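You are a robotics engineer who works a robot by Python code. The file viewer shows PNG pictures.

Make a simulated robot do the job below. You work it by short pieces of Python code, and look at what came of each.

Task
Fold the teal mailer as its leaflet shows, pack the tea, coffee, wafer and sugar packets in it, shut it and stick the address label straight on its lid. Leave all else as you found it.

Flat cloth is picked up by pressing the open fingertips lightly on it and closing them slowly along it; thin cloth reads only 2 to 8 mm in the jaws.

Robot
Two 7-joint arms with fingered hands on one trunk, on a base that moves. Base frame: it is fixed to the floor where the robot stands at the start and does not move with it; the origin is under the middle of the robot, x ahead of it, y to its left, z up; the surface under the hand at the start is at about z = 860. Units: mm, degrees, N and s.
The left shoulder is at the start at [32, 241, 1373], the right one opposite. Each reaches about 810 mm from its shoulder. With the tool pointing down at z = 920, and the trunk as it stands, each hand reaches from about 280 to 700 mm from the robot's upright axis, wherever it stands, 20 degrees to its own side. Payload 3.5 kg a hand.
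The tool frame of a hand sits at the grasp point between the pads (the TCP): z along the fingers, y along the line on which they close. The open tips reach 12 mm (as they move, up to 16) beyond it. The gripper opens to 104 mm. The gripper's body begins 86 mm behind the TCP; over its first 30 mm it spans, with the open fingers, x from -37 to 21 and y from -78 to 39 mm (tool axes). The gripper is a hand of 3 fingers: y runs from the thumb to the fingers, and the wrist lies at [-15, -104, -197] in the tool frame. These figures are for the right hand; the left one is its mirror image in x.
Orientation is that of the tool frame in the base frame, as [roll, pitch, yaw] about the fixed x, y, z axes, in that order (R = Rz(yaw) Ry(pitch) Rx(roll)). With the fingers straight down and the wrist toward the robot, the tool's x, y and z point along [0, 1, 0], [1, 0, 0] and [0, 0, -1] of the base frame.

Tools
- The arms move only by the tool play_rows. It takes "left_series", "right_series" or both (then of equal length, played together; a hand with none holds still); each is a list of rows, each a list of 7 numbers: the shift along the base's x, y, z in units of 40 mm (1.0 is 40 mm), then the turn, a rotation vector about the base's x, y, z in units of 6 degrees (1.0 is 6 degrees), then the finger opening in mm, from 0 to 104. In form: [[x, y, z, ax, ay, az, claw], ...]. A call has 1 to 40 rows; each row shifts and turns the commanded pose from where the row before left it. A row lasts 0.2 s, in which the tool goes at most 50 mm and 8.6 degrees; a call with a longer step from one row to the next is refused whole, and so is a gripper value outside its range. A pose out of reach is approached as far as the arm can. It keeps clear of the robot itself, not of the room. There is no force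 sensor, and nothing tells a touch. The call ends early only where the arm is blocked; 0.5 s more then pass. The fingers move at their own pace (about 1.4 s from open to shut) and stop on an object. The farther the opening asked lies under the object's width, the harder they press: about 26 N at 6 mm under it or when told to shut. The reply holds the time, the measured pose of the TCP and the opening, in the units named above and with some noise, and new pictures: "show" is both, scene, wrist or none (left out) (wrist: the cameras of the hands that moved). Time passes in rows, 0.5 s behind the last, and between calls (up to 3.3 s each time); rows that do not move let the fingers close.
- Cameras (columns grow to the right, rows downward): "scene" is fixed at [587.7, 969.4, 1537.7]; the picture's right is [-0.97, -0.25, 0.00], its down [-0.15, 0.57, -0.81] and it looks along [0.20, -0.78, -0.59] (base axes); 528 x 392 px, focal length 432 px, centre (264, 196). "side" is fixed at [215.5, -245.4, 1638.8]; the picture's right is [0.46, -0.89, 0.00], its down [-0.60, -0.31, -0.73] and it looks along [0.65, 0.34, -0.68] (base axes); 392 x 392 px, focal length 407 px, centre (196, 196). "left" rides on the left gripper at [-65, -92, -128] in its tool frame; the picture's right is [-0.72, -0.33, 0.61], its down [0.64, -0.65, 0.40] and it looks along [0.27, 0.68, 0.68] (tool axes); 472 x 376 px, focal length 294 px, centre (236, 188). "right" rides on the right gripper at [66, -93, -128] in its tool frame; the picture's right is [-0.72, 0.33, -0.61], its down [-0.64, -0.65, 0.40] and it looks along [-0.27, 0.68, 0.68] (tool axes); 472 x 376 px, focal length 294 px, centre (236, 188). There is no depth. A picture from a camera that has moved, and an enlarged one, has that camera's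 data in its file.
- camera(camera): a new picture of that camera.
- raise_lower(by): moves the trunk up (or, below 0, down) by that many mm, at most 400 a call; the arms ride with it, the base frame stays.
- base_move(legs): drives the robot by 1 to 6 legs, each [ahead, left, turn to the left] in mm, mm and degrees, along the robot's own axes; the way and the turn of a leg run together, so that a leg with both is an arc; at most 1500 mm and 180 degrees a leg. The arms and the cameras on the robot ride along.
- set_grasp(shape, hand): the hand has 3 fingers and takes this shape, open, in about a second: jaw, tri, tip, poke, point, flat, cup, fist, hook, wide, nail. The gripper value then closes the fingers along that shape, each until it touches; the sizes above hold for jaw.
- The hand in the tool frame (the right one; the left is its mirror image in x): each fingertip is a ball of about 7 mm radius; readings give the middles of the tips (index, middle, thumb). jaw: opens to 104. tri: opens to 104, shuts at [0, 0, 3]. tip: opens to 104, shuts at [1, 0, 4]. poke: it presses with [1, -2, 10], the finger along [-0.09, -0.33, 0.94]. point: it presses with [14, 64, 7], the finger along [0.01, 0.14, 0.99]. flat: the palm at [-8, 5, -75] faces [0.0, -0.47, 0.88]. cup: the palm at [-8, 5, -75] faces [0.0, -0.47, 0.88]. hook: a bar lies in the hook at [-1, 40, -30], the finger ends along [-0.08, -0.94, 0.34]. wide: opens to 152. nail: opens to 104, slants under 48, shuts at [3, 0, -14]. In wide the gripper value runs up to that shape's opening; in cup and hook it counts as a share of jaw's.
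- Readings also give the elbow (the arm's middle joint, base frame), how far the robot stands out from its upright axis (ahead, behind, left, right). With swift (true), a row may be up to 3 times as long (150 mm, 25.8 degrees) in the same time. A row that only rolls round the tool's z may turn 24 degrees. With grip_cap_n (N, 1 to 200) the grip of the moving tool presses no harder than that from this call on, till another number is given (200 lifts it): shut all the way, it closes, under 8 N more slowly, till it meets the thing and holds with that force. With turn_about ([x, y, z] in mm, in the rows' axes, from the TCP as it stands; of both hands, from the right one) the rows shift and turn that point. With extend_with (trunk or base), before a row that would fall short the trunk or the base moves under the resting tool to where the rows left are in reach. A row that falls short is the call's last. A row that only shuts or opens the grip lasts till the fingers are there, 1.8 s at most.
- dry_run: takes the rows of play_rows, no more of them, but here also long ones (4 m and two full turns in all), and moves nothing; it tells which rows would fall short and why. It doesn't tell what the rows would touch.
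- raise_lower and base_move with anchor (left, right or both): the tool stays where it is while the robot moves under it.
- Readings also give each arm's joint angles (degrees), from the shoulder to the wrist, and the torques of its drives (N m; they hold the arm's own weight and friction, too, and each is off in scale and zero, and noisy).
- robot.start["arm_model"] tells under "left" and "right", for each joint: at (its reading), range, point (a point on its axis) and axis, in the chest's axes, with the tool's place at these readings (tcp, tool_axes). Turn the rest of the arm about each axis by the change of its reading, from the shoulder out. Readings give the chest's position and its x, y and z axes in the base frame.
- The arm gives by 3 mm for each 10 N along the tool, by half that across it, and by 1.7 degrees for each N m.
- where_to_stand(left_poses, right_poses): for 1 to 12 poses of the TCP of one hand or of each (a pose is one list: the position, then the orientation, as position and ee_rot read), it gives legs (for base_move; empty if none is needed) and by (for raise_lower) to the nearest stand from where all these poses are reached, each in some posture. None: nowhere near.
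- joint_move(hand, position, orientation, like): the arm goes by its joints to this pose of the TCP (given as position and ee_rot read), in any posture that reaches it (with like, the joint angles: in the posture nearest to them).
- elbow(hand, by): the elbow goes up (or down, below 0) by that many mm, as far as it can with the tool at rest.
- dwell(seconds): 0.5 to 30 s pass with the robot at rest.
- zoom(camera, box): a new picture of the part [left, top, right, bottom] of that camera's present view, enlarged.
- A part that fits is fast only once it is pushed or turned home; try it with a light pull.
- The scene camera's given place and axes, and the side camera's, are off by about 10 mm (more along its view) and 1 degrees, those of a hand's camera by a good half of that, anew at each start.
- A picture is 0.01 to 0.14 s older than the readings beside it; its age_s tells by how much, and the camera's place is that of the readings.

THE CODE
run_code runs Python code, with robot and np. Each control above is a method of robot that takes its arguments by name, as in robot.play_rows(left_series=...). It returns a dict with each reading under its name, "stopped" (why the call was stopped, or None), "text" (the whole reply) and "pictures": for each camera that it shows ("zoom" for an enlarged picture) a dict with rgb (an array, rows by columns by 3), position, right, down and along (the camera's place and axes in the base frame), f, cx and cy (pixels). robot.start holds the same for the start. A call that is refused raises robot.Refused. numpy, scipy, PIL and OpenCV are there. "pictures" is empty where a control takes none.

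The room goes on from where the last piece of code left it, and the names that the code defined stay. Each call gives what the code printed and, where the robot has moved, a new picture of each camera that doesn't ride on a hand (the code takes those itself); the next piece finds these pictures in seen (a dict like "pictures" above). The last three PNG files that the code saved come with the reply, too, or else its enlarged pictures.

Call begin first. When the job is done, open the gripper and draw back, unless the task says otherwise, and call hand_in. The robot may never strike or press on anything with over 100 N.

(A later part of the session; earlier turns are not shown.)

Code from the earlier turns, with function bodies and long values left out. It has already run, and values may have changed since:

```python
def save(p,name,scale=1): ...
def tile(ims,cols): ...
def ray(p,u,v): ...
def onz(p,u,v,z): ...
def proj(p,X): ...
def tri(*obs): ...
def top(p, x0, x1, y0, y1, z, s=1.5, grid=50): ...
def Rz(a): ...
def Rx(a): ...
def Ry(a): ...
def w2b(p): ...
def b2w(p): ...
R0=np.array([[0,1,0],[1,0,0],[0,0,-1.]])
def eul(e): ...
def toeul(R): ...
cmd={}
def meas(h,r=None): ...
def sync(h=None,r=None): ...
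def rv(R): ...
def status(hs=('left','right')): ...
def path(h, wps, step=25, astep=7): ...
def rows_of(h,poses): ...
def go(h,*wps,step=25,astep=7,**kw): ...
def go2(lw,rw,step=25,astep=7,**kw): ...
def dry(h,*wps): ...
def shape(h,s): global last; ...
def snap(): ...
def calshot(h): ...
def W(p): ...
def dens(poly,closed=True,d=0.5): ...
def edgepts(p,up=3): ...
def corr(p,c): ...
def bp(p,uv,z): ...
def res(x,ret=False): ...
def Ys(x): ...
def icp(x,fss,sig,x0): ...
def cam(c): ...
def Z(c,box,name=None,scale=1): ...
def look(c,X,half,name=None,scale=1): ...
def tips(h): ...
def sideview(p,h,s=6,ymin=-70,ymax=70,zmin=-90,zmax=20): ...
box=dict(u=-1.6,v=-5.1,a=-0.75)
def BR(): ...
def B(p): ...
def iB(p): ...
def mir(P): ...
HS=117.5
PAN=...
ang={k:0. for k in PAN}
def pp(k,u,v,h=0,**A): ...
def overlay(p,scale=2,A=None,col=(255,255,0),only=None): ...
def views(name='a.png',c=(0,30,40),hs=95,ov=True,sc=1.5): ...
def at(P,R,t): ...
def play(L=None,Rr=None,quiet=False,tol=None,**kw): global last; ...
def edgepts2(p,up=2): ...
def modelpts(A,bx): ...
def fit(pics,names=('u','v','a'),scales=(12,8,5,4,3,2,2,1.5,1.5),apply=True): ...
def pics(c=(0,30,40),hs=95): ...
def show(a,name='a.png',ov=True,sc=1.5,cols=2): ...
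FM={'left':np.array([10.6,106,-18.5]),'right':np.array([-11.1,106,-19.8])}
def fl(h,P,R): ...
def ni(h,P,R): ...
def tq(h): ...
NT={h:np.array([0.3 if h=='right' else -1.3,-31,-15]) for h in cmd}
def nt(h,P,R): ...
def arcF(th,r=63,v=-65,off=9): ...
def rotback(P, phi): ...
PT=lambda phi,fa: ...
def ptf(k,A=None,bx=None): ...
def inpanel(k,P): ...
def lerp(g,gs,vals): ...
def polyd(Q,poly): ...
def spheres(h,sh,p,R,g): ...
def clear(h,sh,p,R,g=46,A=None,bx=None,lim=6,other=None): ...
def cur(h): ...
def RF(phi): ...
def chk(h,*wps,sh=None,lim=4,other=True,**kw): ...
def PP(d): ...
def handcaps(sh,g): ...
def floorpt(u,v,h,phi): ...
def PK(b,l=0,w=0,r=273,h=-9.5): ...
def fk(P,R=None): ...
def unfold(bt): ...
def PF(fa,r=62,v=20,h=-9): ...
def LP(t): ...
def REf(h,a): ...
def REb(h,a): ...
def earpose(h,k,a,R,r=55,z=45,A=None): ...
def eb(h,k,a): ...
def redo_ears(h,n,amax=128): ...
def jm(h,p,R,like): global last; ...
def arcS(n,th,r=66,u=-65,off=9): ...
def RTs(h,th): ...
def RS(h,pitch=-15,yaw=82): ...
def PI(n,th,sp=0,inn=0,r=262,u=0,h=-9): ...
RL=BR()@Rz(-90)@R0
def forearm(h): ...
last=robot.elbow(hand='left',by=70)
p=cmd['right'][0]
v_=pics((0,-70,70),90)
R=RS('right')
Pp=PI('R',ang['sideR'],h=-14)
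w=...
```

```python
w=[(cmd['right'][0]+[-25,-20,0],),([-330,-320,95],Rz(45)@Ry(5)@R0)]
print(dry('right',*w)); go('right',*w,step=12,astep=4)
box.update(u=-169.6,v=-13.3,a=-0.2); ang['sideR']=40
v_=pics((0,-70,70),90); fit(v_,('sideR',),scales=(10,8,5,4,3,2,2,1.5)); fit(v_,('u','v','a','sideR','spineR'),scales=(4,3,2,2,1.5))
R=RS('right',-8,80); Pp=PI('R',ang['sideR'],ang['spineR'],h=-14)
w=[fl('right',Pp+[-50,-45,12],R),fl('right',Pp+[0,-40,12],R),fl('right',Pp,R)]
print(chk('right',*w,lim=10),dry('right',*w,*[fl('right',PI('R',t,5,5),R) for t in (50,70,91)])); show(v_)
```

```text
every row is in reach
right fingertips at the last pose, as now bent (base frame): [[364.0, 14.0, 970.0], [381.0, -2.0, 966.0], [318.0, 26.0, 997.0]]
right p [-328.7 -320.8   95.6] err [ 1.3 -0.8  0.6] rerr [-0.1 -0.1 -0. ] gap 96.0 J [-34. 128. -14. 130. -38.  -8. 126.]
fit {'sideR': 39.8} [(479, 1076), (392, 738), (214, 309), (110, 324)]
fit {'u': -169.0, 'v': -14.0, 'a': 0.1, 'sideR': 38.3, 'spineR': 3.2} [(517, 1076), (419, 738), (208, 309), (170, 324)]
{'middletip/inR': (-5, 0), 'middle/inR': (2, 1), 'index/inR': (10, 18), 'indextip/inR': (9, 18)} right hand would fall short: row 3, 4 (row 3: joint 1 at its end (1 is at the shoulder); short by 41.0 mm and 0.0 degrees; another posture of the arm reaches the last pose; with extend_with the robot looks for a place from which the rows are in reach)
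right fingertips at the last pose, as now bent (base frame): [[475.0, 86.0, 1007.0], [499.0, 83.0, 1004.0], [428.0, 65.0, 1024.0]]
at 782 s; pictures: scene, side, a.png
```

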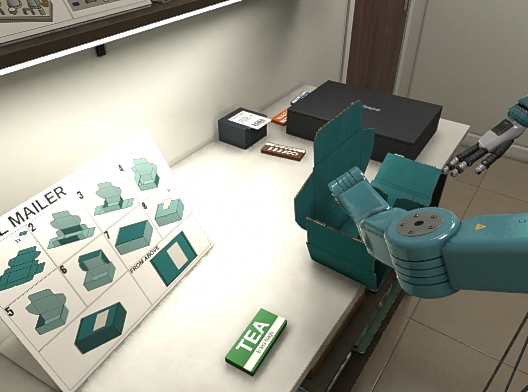

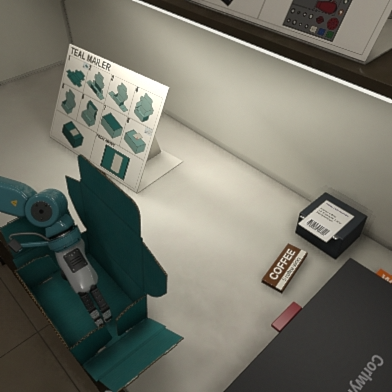

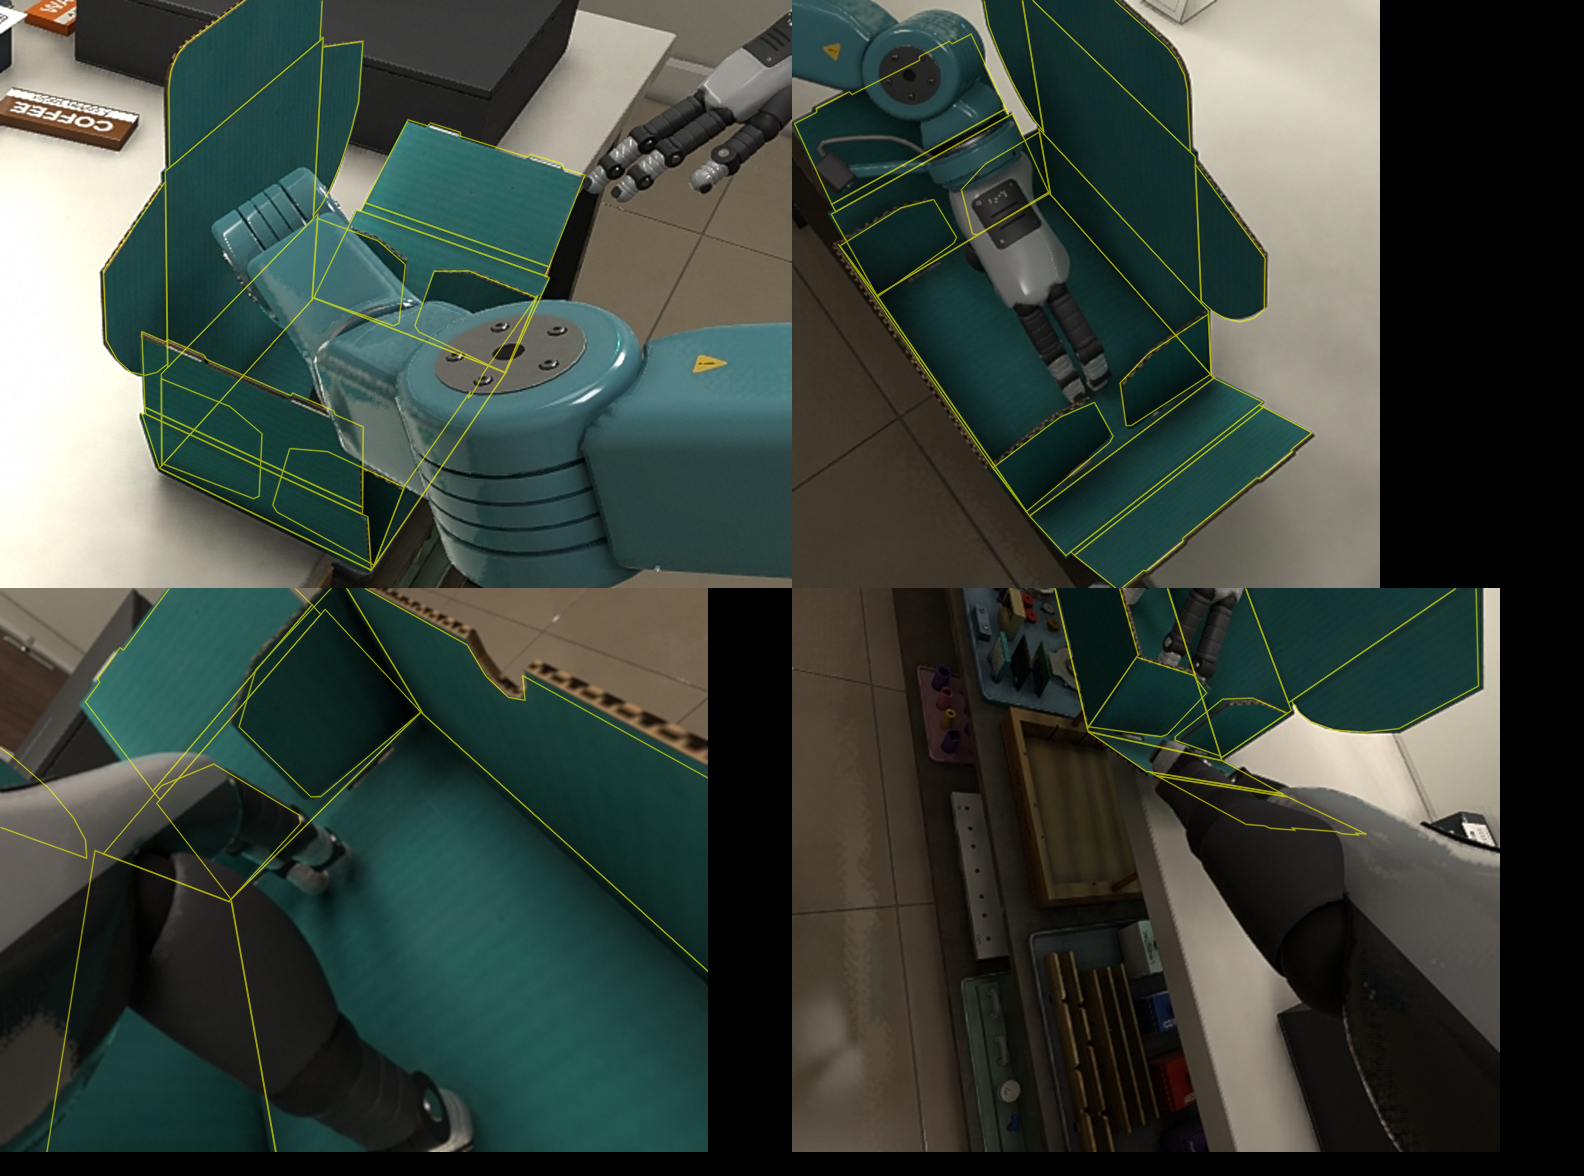

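```python
import inspect
status()
print(box, ang)
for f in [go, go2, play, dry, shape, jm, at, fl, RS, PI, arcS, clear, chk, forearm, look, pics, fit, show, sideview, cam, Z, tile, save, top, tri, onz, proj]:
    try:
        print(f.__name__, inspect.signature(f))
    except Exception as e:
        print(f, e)
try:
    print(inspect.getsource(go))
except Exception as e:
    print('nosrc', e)
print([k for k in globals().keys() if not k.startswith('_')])
```

```text
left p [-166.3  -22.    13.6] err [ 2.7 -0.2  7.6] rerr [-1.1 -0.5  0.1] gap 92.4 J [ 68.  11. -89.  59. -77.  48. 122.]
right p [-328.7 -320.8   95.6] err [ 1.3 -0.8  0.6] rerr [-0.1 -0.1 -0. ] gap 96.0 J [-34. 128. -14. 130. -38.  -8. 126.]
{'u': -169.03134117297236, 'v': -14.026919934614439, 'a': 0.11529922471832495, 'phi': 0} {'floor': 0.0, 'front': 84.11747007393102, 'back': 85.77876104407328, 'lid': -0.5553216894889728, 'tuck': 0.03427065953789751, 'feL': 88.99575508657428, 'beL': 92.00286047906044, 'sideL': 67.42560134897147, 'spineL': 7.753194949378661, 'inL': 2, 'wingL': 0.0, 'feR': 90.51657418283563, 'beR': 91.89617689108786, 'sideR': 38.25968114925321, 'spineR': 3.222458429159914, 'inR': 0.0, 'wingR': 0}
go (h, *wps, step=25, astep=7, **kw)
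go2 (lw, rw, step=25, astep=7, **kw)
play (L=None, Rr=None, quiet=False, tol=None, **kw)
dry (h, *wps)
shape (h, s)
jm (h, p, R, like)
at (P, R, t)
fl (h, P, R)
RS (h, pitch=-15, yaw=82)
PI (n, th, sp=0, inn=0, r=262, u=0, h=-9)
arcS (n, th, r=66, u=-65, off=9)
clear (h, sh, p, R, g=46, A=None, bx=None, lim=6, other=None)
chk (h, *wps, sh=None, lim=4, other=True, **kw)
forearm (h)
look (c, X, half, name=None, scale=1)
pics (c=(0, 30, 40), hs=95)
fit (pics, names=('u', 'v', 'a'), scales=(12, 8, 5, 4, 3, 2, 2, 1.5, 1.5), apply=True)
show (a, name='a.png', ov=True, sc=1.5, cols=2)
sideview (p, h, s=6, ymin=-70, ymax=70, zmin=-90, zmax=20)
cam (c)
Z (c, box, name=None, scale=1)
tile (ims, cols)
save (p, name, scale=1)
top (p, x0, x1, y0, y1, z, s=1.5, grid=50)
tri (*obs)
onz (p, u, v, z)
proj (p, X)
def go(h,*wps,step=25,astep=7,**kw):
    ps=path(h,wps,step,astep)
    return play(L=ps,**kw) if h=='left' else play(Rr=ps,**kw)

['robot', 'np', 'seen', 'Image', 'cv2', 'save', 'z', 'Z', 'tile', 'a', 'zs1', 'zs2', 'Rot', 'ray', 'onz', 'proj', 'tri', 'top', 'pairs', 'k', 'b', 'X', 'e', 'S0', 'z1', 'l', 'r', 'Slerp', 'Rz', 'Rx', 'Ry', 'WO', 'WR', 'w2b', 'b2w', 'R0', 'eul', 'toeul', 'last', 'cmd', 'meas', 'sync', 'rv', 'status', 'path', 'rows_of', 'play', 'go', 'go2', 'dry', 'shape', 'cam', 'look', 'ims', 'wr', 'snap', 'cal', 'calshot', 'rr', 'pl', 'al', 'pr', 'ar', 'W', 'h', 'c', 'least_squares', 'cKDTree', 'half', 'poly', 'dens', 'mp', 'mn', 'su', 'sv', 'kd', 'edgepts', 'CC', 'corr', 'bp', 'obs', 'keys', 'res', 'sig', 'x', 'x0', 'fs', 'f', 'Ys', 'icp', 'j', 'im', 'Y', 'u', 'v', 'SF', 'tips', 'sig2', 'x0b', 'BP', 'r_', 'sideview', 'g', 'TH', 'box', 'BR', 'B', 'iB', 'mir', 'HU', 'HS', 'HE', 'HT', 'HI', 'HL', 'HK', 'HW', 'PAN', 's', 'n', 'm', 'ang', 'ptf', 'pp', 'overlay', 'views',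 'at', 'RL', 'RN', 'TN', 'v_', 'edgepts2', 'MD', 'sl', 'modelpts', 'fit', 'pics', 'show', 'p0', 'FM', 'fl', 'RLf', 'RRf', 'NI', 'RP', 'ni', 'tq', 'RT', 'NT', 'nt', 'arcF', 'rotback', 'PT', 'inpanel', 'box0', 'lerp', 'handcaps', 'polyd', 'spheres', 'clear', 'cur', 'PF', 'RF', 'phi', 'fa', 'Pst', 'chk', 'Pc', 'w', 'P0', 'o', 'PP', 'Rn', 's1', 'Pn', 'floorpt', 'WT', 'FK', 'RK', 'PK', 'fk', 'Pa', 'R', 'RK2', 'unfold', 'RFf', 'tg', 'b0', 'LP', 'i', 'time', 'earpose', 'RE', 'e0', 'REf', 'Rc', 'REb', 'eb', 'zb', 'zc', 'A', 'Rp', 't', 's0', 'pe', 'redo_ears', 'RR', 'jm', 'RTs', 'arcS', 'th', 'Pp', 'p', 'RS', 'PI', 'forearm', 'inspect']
at 782 s; pictures: none, as the robot has not moved
```

```python
print(FM); 
for k,v in PAN.items(): print(k, v)
v_=pics()
show(v_,'a.png')
```

```text
{'left': array([ 11.2, 106.4, -19.2]), 'right': array([-10.5, 107.4, -22.5])}
floor (None, None, None, [(-77.5, -117.5), (-77.5, 117.5), (77.5, 117.5), (77.5, -117.5)])
front ('floor', (-77.5, 0), (0, 1), [(-77.5, -114.5), (-155, -114.5), (-155, -11), (-147, -8), (-144, 0), (-147, 8), (-155, 11), (-155, 114.5), (-77.5, 114.5)])
back ('floor', (77.5, 0), (0, -1), [(77.5, -114.5), (157.0, -114.5), (157.0, 114.5), (77.5, 114.5)])
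lid ('back', (157.0, 0), (0, -1), [(157.0, -106.5), (305.0, -106.5), (305.0, 106.5), (157.0, 106.5)])
tuck ('lid', (305.0, 0), (0, -1), [(305.0, -101.5), (358, -101.5), (368, -99), (375, -92), (378, -82), (378, 82), (375, 92), (368, 99), (358, 101.5), (305.0, 101.5)])
feL ('front', (0, 114.5), (1, 0), [(-79.5, 114.5), (-153, 114.5), (-150, 164), (-137, 187), (-83.5, 187), (-79.5, 183)])
beL ('back', (0, 114.5), (1, 0), [(79.5, 114.5), (153, 114.5), (150, 164), (137, 187), (83.5, 187), (79.5, 183)])
sideL ('floor', (0, 117.5), (1, 0), [(-77.5, 117.5), (-77.5, 197.5), (77.5, 197.5), (77.5, 117.5)])
spineL ('sideL', (0, 197.5), (1, 0), [(-74, 197.5), (-74, 205.0), (74, 205.0), (74, 197.5)])
inL ('spineL', (0, 205.0), (1, 0), [(-74, 205.0), (-70.5, 281), (-54, 281), (-53, 284), (-28, 284), (-27, 281), (27, 281), (28, 284), (53, 284), (54, 281), (70.5, 281), (74, 205.0)])
wingL ('lid', (0, 106.5), (1, 0), [(160, 106.5), (162, 120), (169, 134), (183, 151), (203, 166), (224, 176.5), (274, 176.5), (298, 106.5)])
feR ('front', (0, -114.5), (-1, 0), [(-79.5, -114.5), (-153, -114.5), (-150, -164), (-137, -187), (-83.5, -187), (-79.5, -183)])
beR ('back', (0, -114.5), (-1, 0), [(79.5, -114.5), (153, -114.5), (150, -164), (137, -187), (83.5, -187), (79.5, -183)])
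sideR ('floor', (0, -117.5), (-1, 0), [(-77.5, -117.5), (-77.5, -197.5), (77.5, -197.5), (77.5, -117.5)])
spineR ('sideR', (0, -197.5), (-1, 0), [(-74, -197.5), (-74, -205.0), (74, -205.0), (74, -197.5)])
inR ('spineR', (0, -205.0), (-1, 0), [(-74, -205.0), (-70.5, -281), (-54, -281), (-53, -284), (-28, -284), (-27, -281), (27, -281), (28, -284), (53, -284), (54, -281), (70.5, -281), (74, -205.0)])
wingR ('lid', (0, -106.5), (-1, 0), [(160, -106.5), (162, -120), (169, -134), (183, -151), (203, -166), (224, -176.5), (274, -176.5), (298, -106.5)])
at 786 s; pictures: a.png
```

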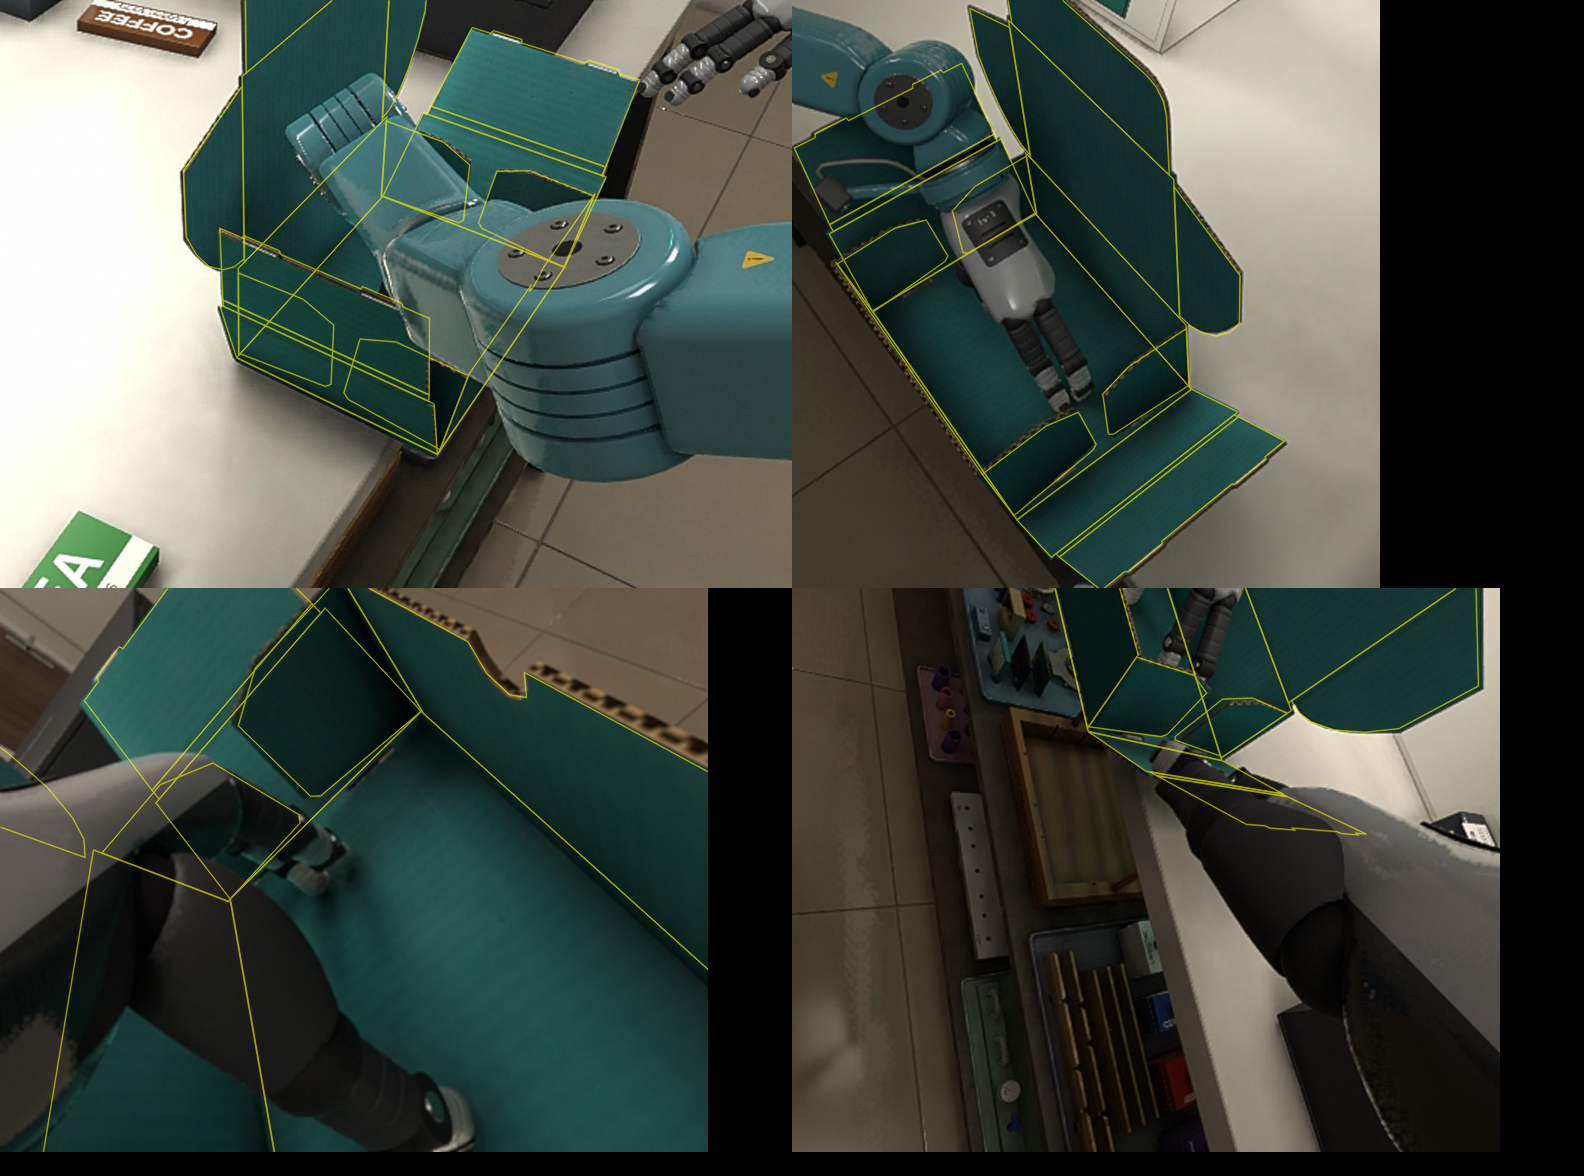

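```python
print(last['text'])
print('elbow',b2w(last['right_elbow']))
p,R,g=cmd['right']
print(forearm('right'))
for d in ([-10,-40,40],[0,-50,60],[-20,-30,0]):
    print(d,dry('right',(p+d,R,104)), chk('right',(p+d,R,104)))
for pit,yaw in ((-8,80),(-15,80),(-8,70),(0,70)):
    Rr=RS('right',pit,yaw); q=fl('right',PI('R',ang['sideR'],h=-14)+[0,-40,12],Rr)
    wr=q[0]+Rr@[-15,-104,-197]
    print(pit,yaw,q[0],wr,clear('right','flat',q[0],Rr,104,lim=20))
```

```text
time: 778.2
left_position: [540.9, 181.3, 873.6]
left_ee_rot: [178.9, -0.5, -22.2]
left_finger_gap: 92.4
left_shape: jaw
left_fingertips: [[-5.9, 57.6, 3.7], [10.4, 59.4, 4.4], [-0.1, -55.6, 0.4]]
left_joint angles: [68.2, 11.1, -89.0, 59.0, -77.3, 47.9, 122.1]
left_joint torques: [7.25, 1.38, 0.55, -0.39, -0.55, 0.76, 0.04]
left_elbow: [484.0, 521.3, 1154.7]
right_position: [279.2, -35.8, 955.6]
right_ee_rot: [-175.0, 0.1, 113.2]
right_finger_gap: 96.0
right_shape: flat
right_fingertips: [[10.8, 96.3, -24.5], [-11.2, 105.6, -20.4], [39.9, 55.7, -46.9]]
right_joint angles: [-34.4, 128.4, -13.8, 130.4, -37.8, -8.5, 126.3]
right_joint torques: [8.86, 7.07, 1.79, 0.26, 0.03, -0.27, 0.16]
right_elbow: [90.7, -137.8, 1409.6]
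right joints allow a turn about the tool's z of: [40.0, -170.0]
trunk travel left (down, up): [-379.0, 375.0]
robot x, y, heading: [92.7, 378.3, -20.6]
stands out: [559.0, 240.0, 336.0, 557.0]
chest position: [115.7, 369.4, 1287.3]
chest axes: [[0.9338, -0.3508, -0.0706], [0.3517, 0.9361, 0.0002], [0.0661, -0.025, 0.9975]]
elbow [-465.8 -485.5  549.6]
(array([-465.8, -485.5,  549.6]), array([-379.4, -392.3,  300.9]), {})
[-10, -40, 40] every row is in reach
right fingertips at the last pose, as now bent (base frame): [[340.0, -20.0, 1011.0], [357.0, -36.0, 1006.0], [294.0, -8.0, 1037.0]] {'middletip/inR': (3, 0)}
[0, -50, 60] every row is in reach
right fingertips at the last pose, as now bent (base frame): [[345.0, -33.0, 1031.0], [363.0, -49.0, 1026.0], [299.0, -21.0, 1057.0]] {'middletip/inR': (2, 0)}
[-20, -30, 0] every row is in reach
right fingertips at the last pose, as now bent (base frame): [[334.0, -7.0, 971.0], [352.0, -23.0, 966.0], [288.0, 5.0, 997.0]] {}
-8 80 [-196.6 -393.5   54.8] [-204.2 -524.6  235.4] {}
-15 80 [-195.7 -388.3   42.5] [-206.9 -540.1  205.8] {}
-8 70 [-213.5 -387.2   54.8] [-243.8 -514.9  235.4] {}
0 70 [-215.  -391.1   69.5] [-236.2 -494.   266.5] {}
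at 789 s; pictures: scene, side
```

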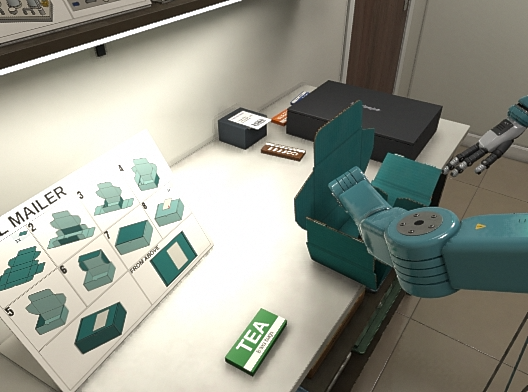

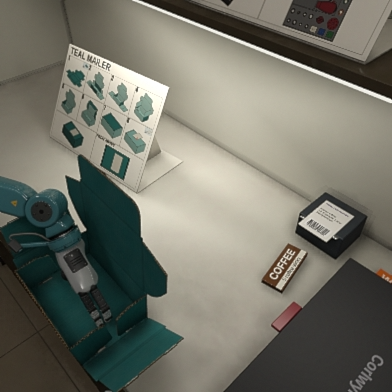

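```python
p,R,g=cmd['right']
go('right',(p+[-20,-50,0],R,104))
last=robot.elbow(hand='right',by=-200); status(['right']); print(b2w(last['right_elbow']))
Rr=RS('right',-8,80); q=fl('right',PI('R',ang['sideR'],h=-14)+[0,-40,12],Rr)
w=[(q[0]+[-70,-20,20],Rr,104),(q[0],Rr,104)]
print(dry('right',*w)); print(chk('right',*w))
```

```text
right p [-350.5 -369.2   95.9] err [-0.5  0.8  0.9] rerr [-0.  -0.1  0. ] gap 96.0 J [-17. 118. -30. 127. -43.   2. 120.]
right p [-350.4 -369.7   96. ] err [-0.4  0.3  1. ] rerr [-0.1 -0.1 -0. ] gap 96.0 J [ 69. 101. -95. 128. -93.  33. 158.]
[-625.2 -546.   435.7]
every row is in reach
right fingertips at the last pose, as now bent (base frame): [[414.0, -69.0, 952.0], [438.0, -71.0, 950.0], [366.0, -90.0, 969.0]]
{}
at 796 s; pictures: scene, side
```

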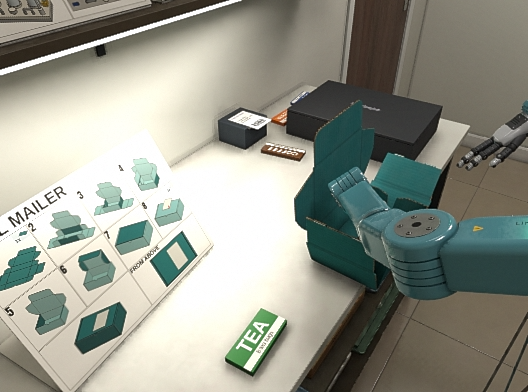

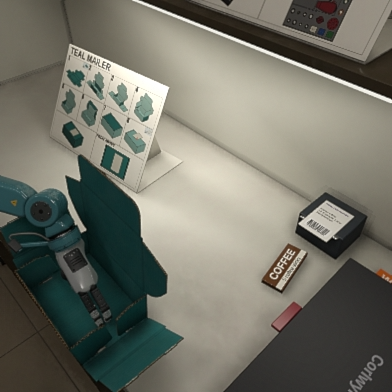

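```python
go('right',*w)
w2=[(*fl('right',PI('R',t,4,2),Rr),104) for t in (40,50,60,70,80,88,93)]
print(dry('right',*w2))
for t,x in zip((40,50,60,70,80,88,93),w2):
    print(t,x[0],clear('right','flat',x[0],x[1],104,A={'sideR':min(t,90),'spineR':4,'inR':2},other=cur('left'),lim=15))
print(forearm('right'))
v_=pics(); show(v_,'a.png')
```

```text
right p [-194.9 -393.    56. ] err [1.7 0.6 1.2] rerr [ 0.1 -0.  -0.3] gap 96.0 J [ 74.  63. -99.  63. -35.  63.  76.]
every row is in reach
right fingertips at the last pose, as now bent (base frame): [[475.0, 87.0, 1007.0], [500.0, 84.0, 1004.0], [428.0, 65.0, 1024.0]]
40 [-196.6 -344.2   55.7] {'middletip/inR': 4, 'index/inR': 6, 'indextip/inR': 5, 'middle/inR': 5}
50 [-196.7 -326.6   73.8] {'middletip/inR': 3, 'index/inR': 9, 'indextip/inR': 6, 'middle/inR': 7}
60 [-196.7 -306.1   88.7] {'middletip/inR': 3, 'index/inR': 12, 'indextip/inR': 7, 'middle/inR': 9}
70 [-196.8 -283.4   99.8] {'middletip/inR': 2, 'index/inR': 14, 'indextip/inR': 7, 'middle/inR': 10}
80 [-196.8 -259.   106.7] {'middletip/inR': 2, 'indextip/inR': 7, 'middle/inR': 11}
88 [-196.8 -238.9  109.2] {'middletip/inR': 1, 'indextip/inR': 8, 'middle/inR': 12}
93 [-196.9 -226.3  109.3] {'middletip/inR': -6, 'index/inR': 9, 'indextip/inR': 0, 'middle/inR': 4}
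(array([-451.7, -498.9,  362.2]), array([-203.3, -524.3,  236.4]), {})
at 804 s; pictures: scene, side, a.png
```

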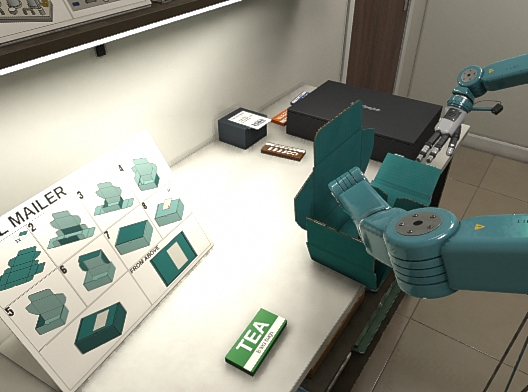

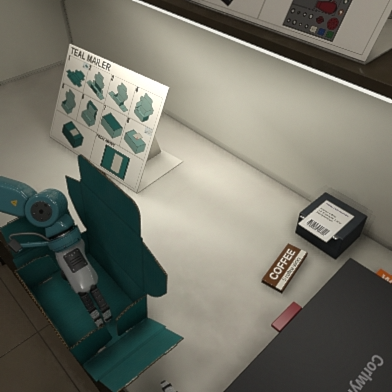

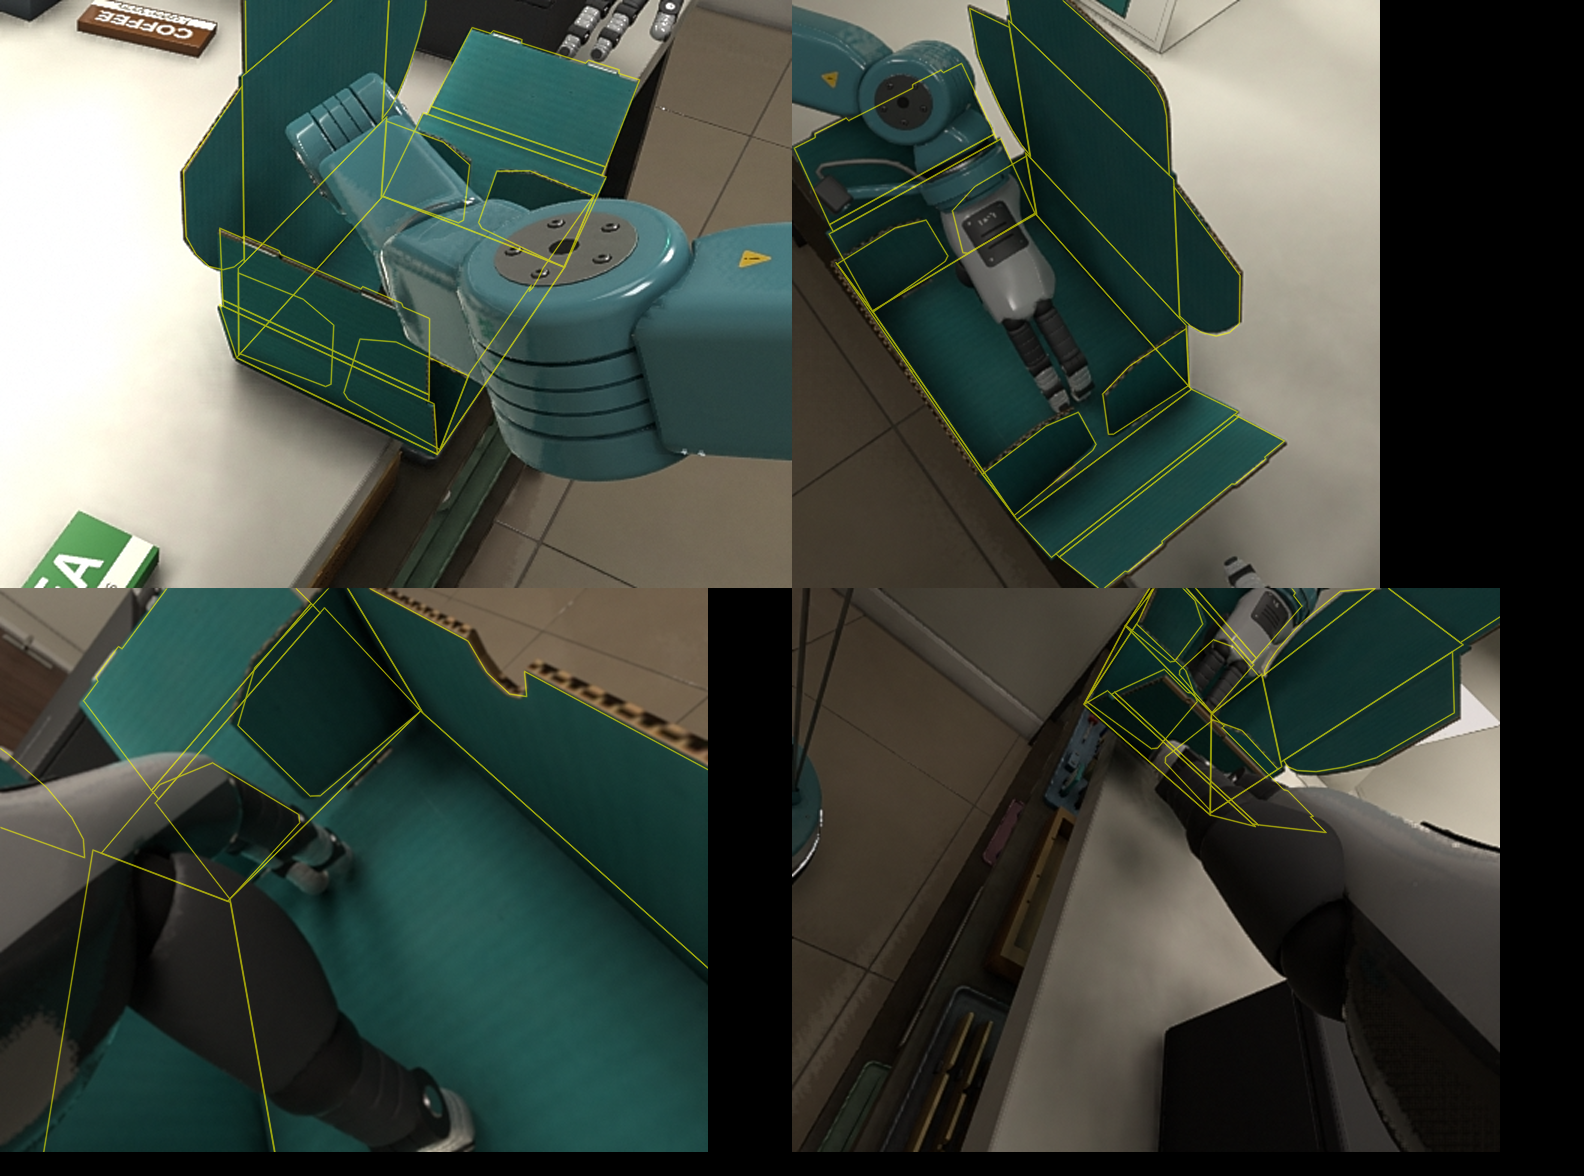

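```python
go('right',*w2[:-1],step=12)
go('right',(*fl('right',PI('R',90,6,4),Rr),104),step=10)
ang.update(sideR=86,spineR=10,inR=5)
v_=pics(); print(fit(v_,('u','v','a','sideR','spineR','inR','front','back'))); show(v_,'a.png'); print(box,ang)
```

```text
right p [-195.9 -241.   113. ] err [ 0.9 -2.   3.8] rerr [-0.  -0.1  0.2] gap 96.0 J [  85.   61. -102.   93.  -50.   45.  108.]
right p [-196.6 -231.9  110.4] err [ 0.2 -2.3  1. ] rerr [ 0.1 -0.1  0.2] gap 96.0 J [  85.   61. -103.   94.  -50.   44.  109.]
fit {'u': -168.0, 'v': -13.5, 'a': 0.2, 'sideR': 80.6, 'spineR': 12.5, 'inR': 15.8, 'front': 83.3, 'back': 85.9} [(387, 1041), (350, 925), (174, 262), (94, 512)]
None
{'u': -167.97953634971753, 'v': -13.498012791652219, 'a': 0.17463179333556894, 'phi': 0} {'floor': 0.0, 'front': 83.32227710315053, 'back': 85.90278757133567, 'lid': -0.5553216894889728, 'tuck': 0.03427065953789751, 'feL': 88.99575508657428, 'beL': 92.00286047906044, 'sideL': 67.42560134897147, 'spineL': 7.753194949378661, 'inL': 2, 'wingL': 0.0, 'feR': 90.51657418283563, 'beR': 91.89617689108786, 'sideR': 80.63236984978647, 'spineR': 12.53134490127191, 'inR': 15.809416020370968, 'wingR': 0}
at 815 s; pictures: scene, side, a.png
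```

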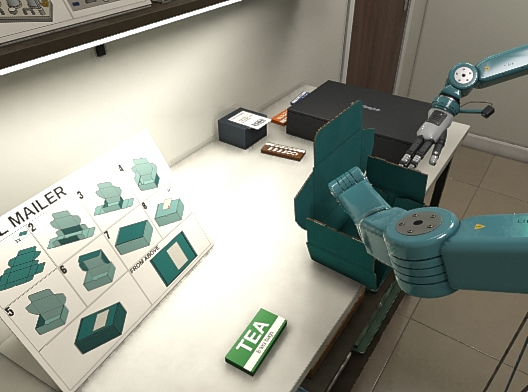

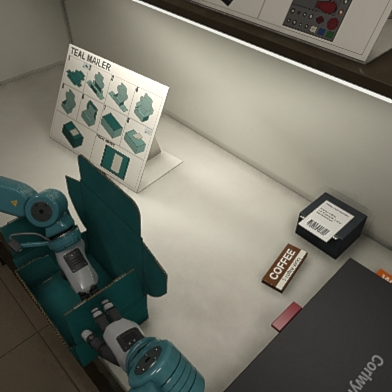

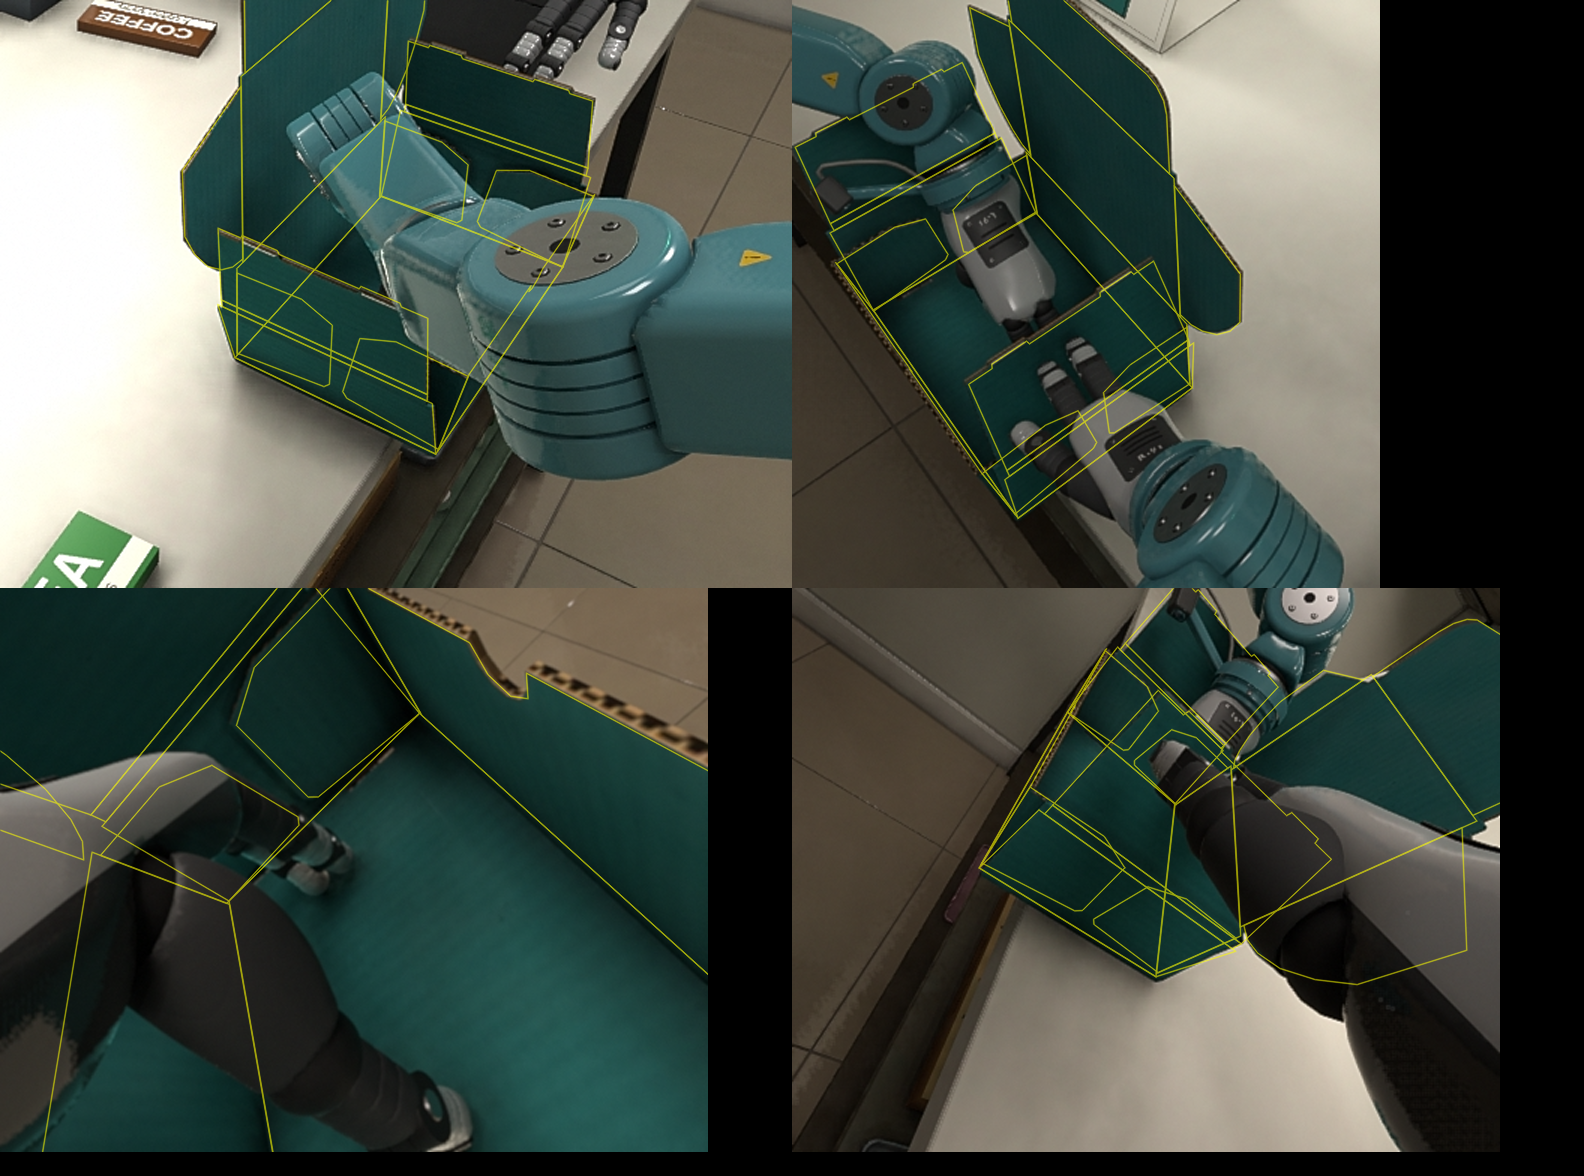

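```python
def tipz(g): return float(np.interp(g,[0,30,60,104],[4,7,7,3]))
def roll(n,s,side=89,zt=None,r=262,u=0,g=None,pitch=None,yaw=90):
    h='right' if n=='R' else 'left'; sg=1 if n=='L' else -1
    Pf=PI(n,side,s/2,s/2,r,u,-8.5)
    if zt is not None:
        Pt=pp('side'+n,u,sg*(HS+zt),-8.5,**{'side'+n:side}); d=Pf-Pt
        g=np.linalg.norm(d)-14; pitch=-np.degrees(np.arctan2(d[2],np.hypot(d[0],d[1])))
    R=RS(h,pitch,yaw)
    return (at(Pf,R,[0,g/2+7,tipz(g)]),R,float(g))
plan=[(20,80,dict(g=80,pitch=-35)),(35,84,dict(g=80,pitch=-35)),(50,86,dict(g=80,pitch=-33)),(70,87,dict(g=76,pitch=-30)),(90,88,dict(zt=64)),(105,89,dict(zt=57)),(120,89,dict(zt=49)),(135,89,dict(zt=41)),(150,90,dict(zt=33)),(165,90,dict(zt=27)),(180,90,dict(zt=23))]
for Lv,Lg,Lp,Ly in ((50,60,0,90),(60,40,0,90),(60,40,10,90),(45,60,0,60),(60,30,5,70)):
    RLh=RS('left',Lp,Ly); pl=B([0,Lv,12])
    print('LEFT',Lv,Lg,Lp,Ly,clear('left','jaw',pl,RLh,Lg,lim=15))
    o={}
    for s,side,kw in plan:
        A={'sideR':side,'spineR':s/2,'inR':s/2}; q=roll('R',s,side,**kw)
        c=clear('left','jaw',pl,RLh,Lg,A=A,other=('right','jaw',*q),lim=20)
        for k,v in c.items():
            if ('inR' in k or 'other' in k) and (k not in o or v<o[k][0]): o[k]=(v,s)
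    print('   ',o)
for s,side,kw in plan:
    A={'sideR':side,'spineR':s/2,'inR':s/2}; q=roll('R',s,side,**kw)
    print(s,iB(q[0]),round(q[2]),clear('right','jaw',*q,A=A,lim=6))
```

```text
LEFT 50 60 0 90 {'middletip/floor': -1, 'thumbtip/floor': 0, 'index/floor': 9, 'indextip/floor': -1, 'middle/floor': 9, 'thumb/feL': 10, 'thumbtip/feL': 13, 'thumb/beL': 7, 'thumbtip/beL': 9, 'flange/inL': 3, 'cam/inL': -4, 'wrist/inL': 5, 'wrist/wingL': 7, 'middletip/table': 2, 'thumbtip/table': 3, 'index/table': 12, 'indextip/table': 2, 'middle/table': 12}
    {}
LEFT 60 40 0 90 {'middletip/floor': -2, 'thumbtip/floor': -1, 'index/floor': 5, 'indextip/floor': -2, 'middle/floor': 5, 'thumb/feL': 4, 'thumbtip/feL': 11, 'thumb/beL': 1, 'thumbtip/beL': 8, 'flange/inL': -4, 'cam/inL': -13, 'wrist/inL': 3, 'wrist/wingL': 7, 'middletip/table': 1, 'thumbtip/table': 2, 'index/table': 8, 'indextip/table': 1, 'middle/table': 8}
    {}
LEFT 60 40 10 90 {'middletip/floor': -7, 'thumbtip/floor': 4, 'index/floor': -3, 'indextip/floor': -7, 'middle/floor': -3, 'wrist/lid': 12, 'wrist/tuck': 15, 'thumb/feL': 12, 'thumbtip/feL': 15, 'thumb/beL': 9, 'thumbtip/beL': 11, 'cam/inL': 14, 'wrist/wingL': 8, 'middletip/table': -4, 'thumbtip/table': 7, 'index/table': 0, 'indextip/table': -4, 'middle/table': 0}
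    {}
LEFT 45 60 0 60 {'middletip/floor': -1, 'thumbtip/floor': 0, 'index/floor': 9, 'indextip/floor': -1, 'middle/floor': 9, 'flange/inL': 9, 'wrist/inL': 5, 'middletip/table': 2, 'thumbtip/table': 3, 'index/table': 12, 'indextip/table': 2, 'middle/table': 12}
    {}
LEFT 60 30 5 70 {'middletip/floor': -4, 'thumbtip/floor': 1, 'index/floor': 1, 'indextip/floor': -4, 'middle/floor': 1, 'thumb/feL': 9, 'flange/inL': 11, 'middletip/table': -1, 'thumbtip/table': 4, 'index/table': 4, 'indextip/table': -1, 'middle/table': 4}
    {}
20 [  -0.  -171.3  122.7] 80 {'middletip/inR': 1, 'index/inR': 2, 'indextip/inR': 1, 'middle/inR': 2}
35 [   0.  -145.6  119.7] 80 {'middletip/inR': 2, 'indextip/inR': 2}
50 [   0.  -127.5  112.8] 80 {'middletip/inR': 2, 'indextip/inR': 2}
70 [   0.  -110.3  100.1] 76 {'middletip/inR': 2, 'indextip/inR': 2}
90 [ -0.  -96.2  87.4] 63 {'thumbtip/sideR': 2, 'middletip/inR': 3, 'indextip/inR': 3}
105 [ -0.  -93.4  76.1] 61 {'thumbtip/sideR': 2, 'middletip/inR': 3, 'indextip/inR': 3}
120 [ -0.  -94.2  64.6] 56 {'thumbtip/sideR': 1, 'middletip/inR': 3, 'indextip/inR': 3}
135 [  0.  -96.9  53.6] 48 {'thumbtip/sideR': 1, 'middletip/inR': 2, 'indextip/inR': 2}
150 [  -0.  -100.7   43.4] 38 {'thumbtip/sideR': 0, 'middletip/inR': 1, 'indextip/inR': 1}
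165 [  -0.  -106.7   35.5] 25 {'thumbtip/feR': 6, 'thumbtip/sideR': 0, 'middletip/inR': 1, 'indextip/inR': 1}
180 [   0.  -113.8   29.6] 11 {'indextip/feR': 4, 'thumbtip/feR': 5, 'middletip/beR': 2, 'thumbtip/sideR': 0, 'middletip/inR': 0, 'indextip/inR': 0}
at 815 s; pictures: none, as the robot has not moved
```

```python
go('right',(*fl('right',PI('R',75,5,3),Rr),104),(*fl('right',PI('R',55,3,0),Rr),104),step=15)
ang.update(sideR=63,spineR=6,inR=3)
p,R,g=cmd['right']
go('right',(p+[0,-10,50],R,104))
shape('right','jaw')
RLh=RS('left',0,90)
wl=[(B([0,-10,28]),RLh,104),(B([0,35,28]),RLh,60),(B([0,35,28]),RLh,60,3),(B([0,35,8]),RLh,60)]
print(dry('left',*wl),chk('left',*wl,lim=10))
go('left',*wl,step=15)
v_=pics(); fit(v_,('u','v','a','sideR','spineR','inR','front','back')); show(v_,'a.png')
```

```text
right p [-193.5 -319.1   81.3] err [ 1.9 -0.5  1.6] rerr [ 0.1 -0.1  0.2] gap 96.0 J [ 78.  64. -99.  80. -42.  54.  91.]
right p [-192.3 -329.5  130.8] err [ 3.1 -0.9  1.1] rerr [-0.  -0.2  0.2] gap 96.0 J [  87.   68. -101.   83.  -43.   58.   96.]
right jaw [[6.4, 57.7, 3.4], [-11.7, 61.7, 4.7], [8.1, -52.8, 4.4]] 99.1
every row is in reach
left fingertips at the last pose, as now bent (base frame): [[530.0, 173.0, 866.0], [545.0, 165.0, 865.0], [575.0, 276.0, 867.0]] {'middletip/floor': (-5, 10), 'indextip/floor': (-5, 10), 'thumbtip/floor': (-4, 10), 'wrist/lid': (7, 0), 'wrist/wingL': (7, 9), 'middletip/table': (-2, 10), 'indextip/table': (-2, 10), 'thumbtip/table': (-1, 10), 'wrist/tuck': (9, 1), 'index/floor': (5, 10), 'middle/floor': (5, 10), 'cam/inL': (9, 10), 'wrist/inL': (7, 10), 'index/table': (8, 10), 'middle/table': (8, 10)}
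left p [-168.6   22.1   14.6] err [-0.5  0.6  6.6] rerr [-0.1  0.1  0.1] gap 59.6 J [ 69.  18. -90.  65. -77.  48. 123.]
fit {'u': -169.4, 'v': -13.1, 'a': 0.4, 'sideR': 64.4, 'spineR': 47.4, 'inR': -45.8, 'front': 85.0, 'back': 85.6} [(509, 1296), (369, 590), (278, 346), (100, 572)]
at 825 s; pictures: scene, side, a.png
```

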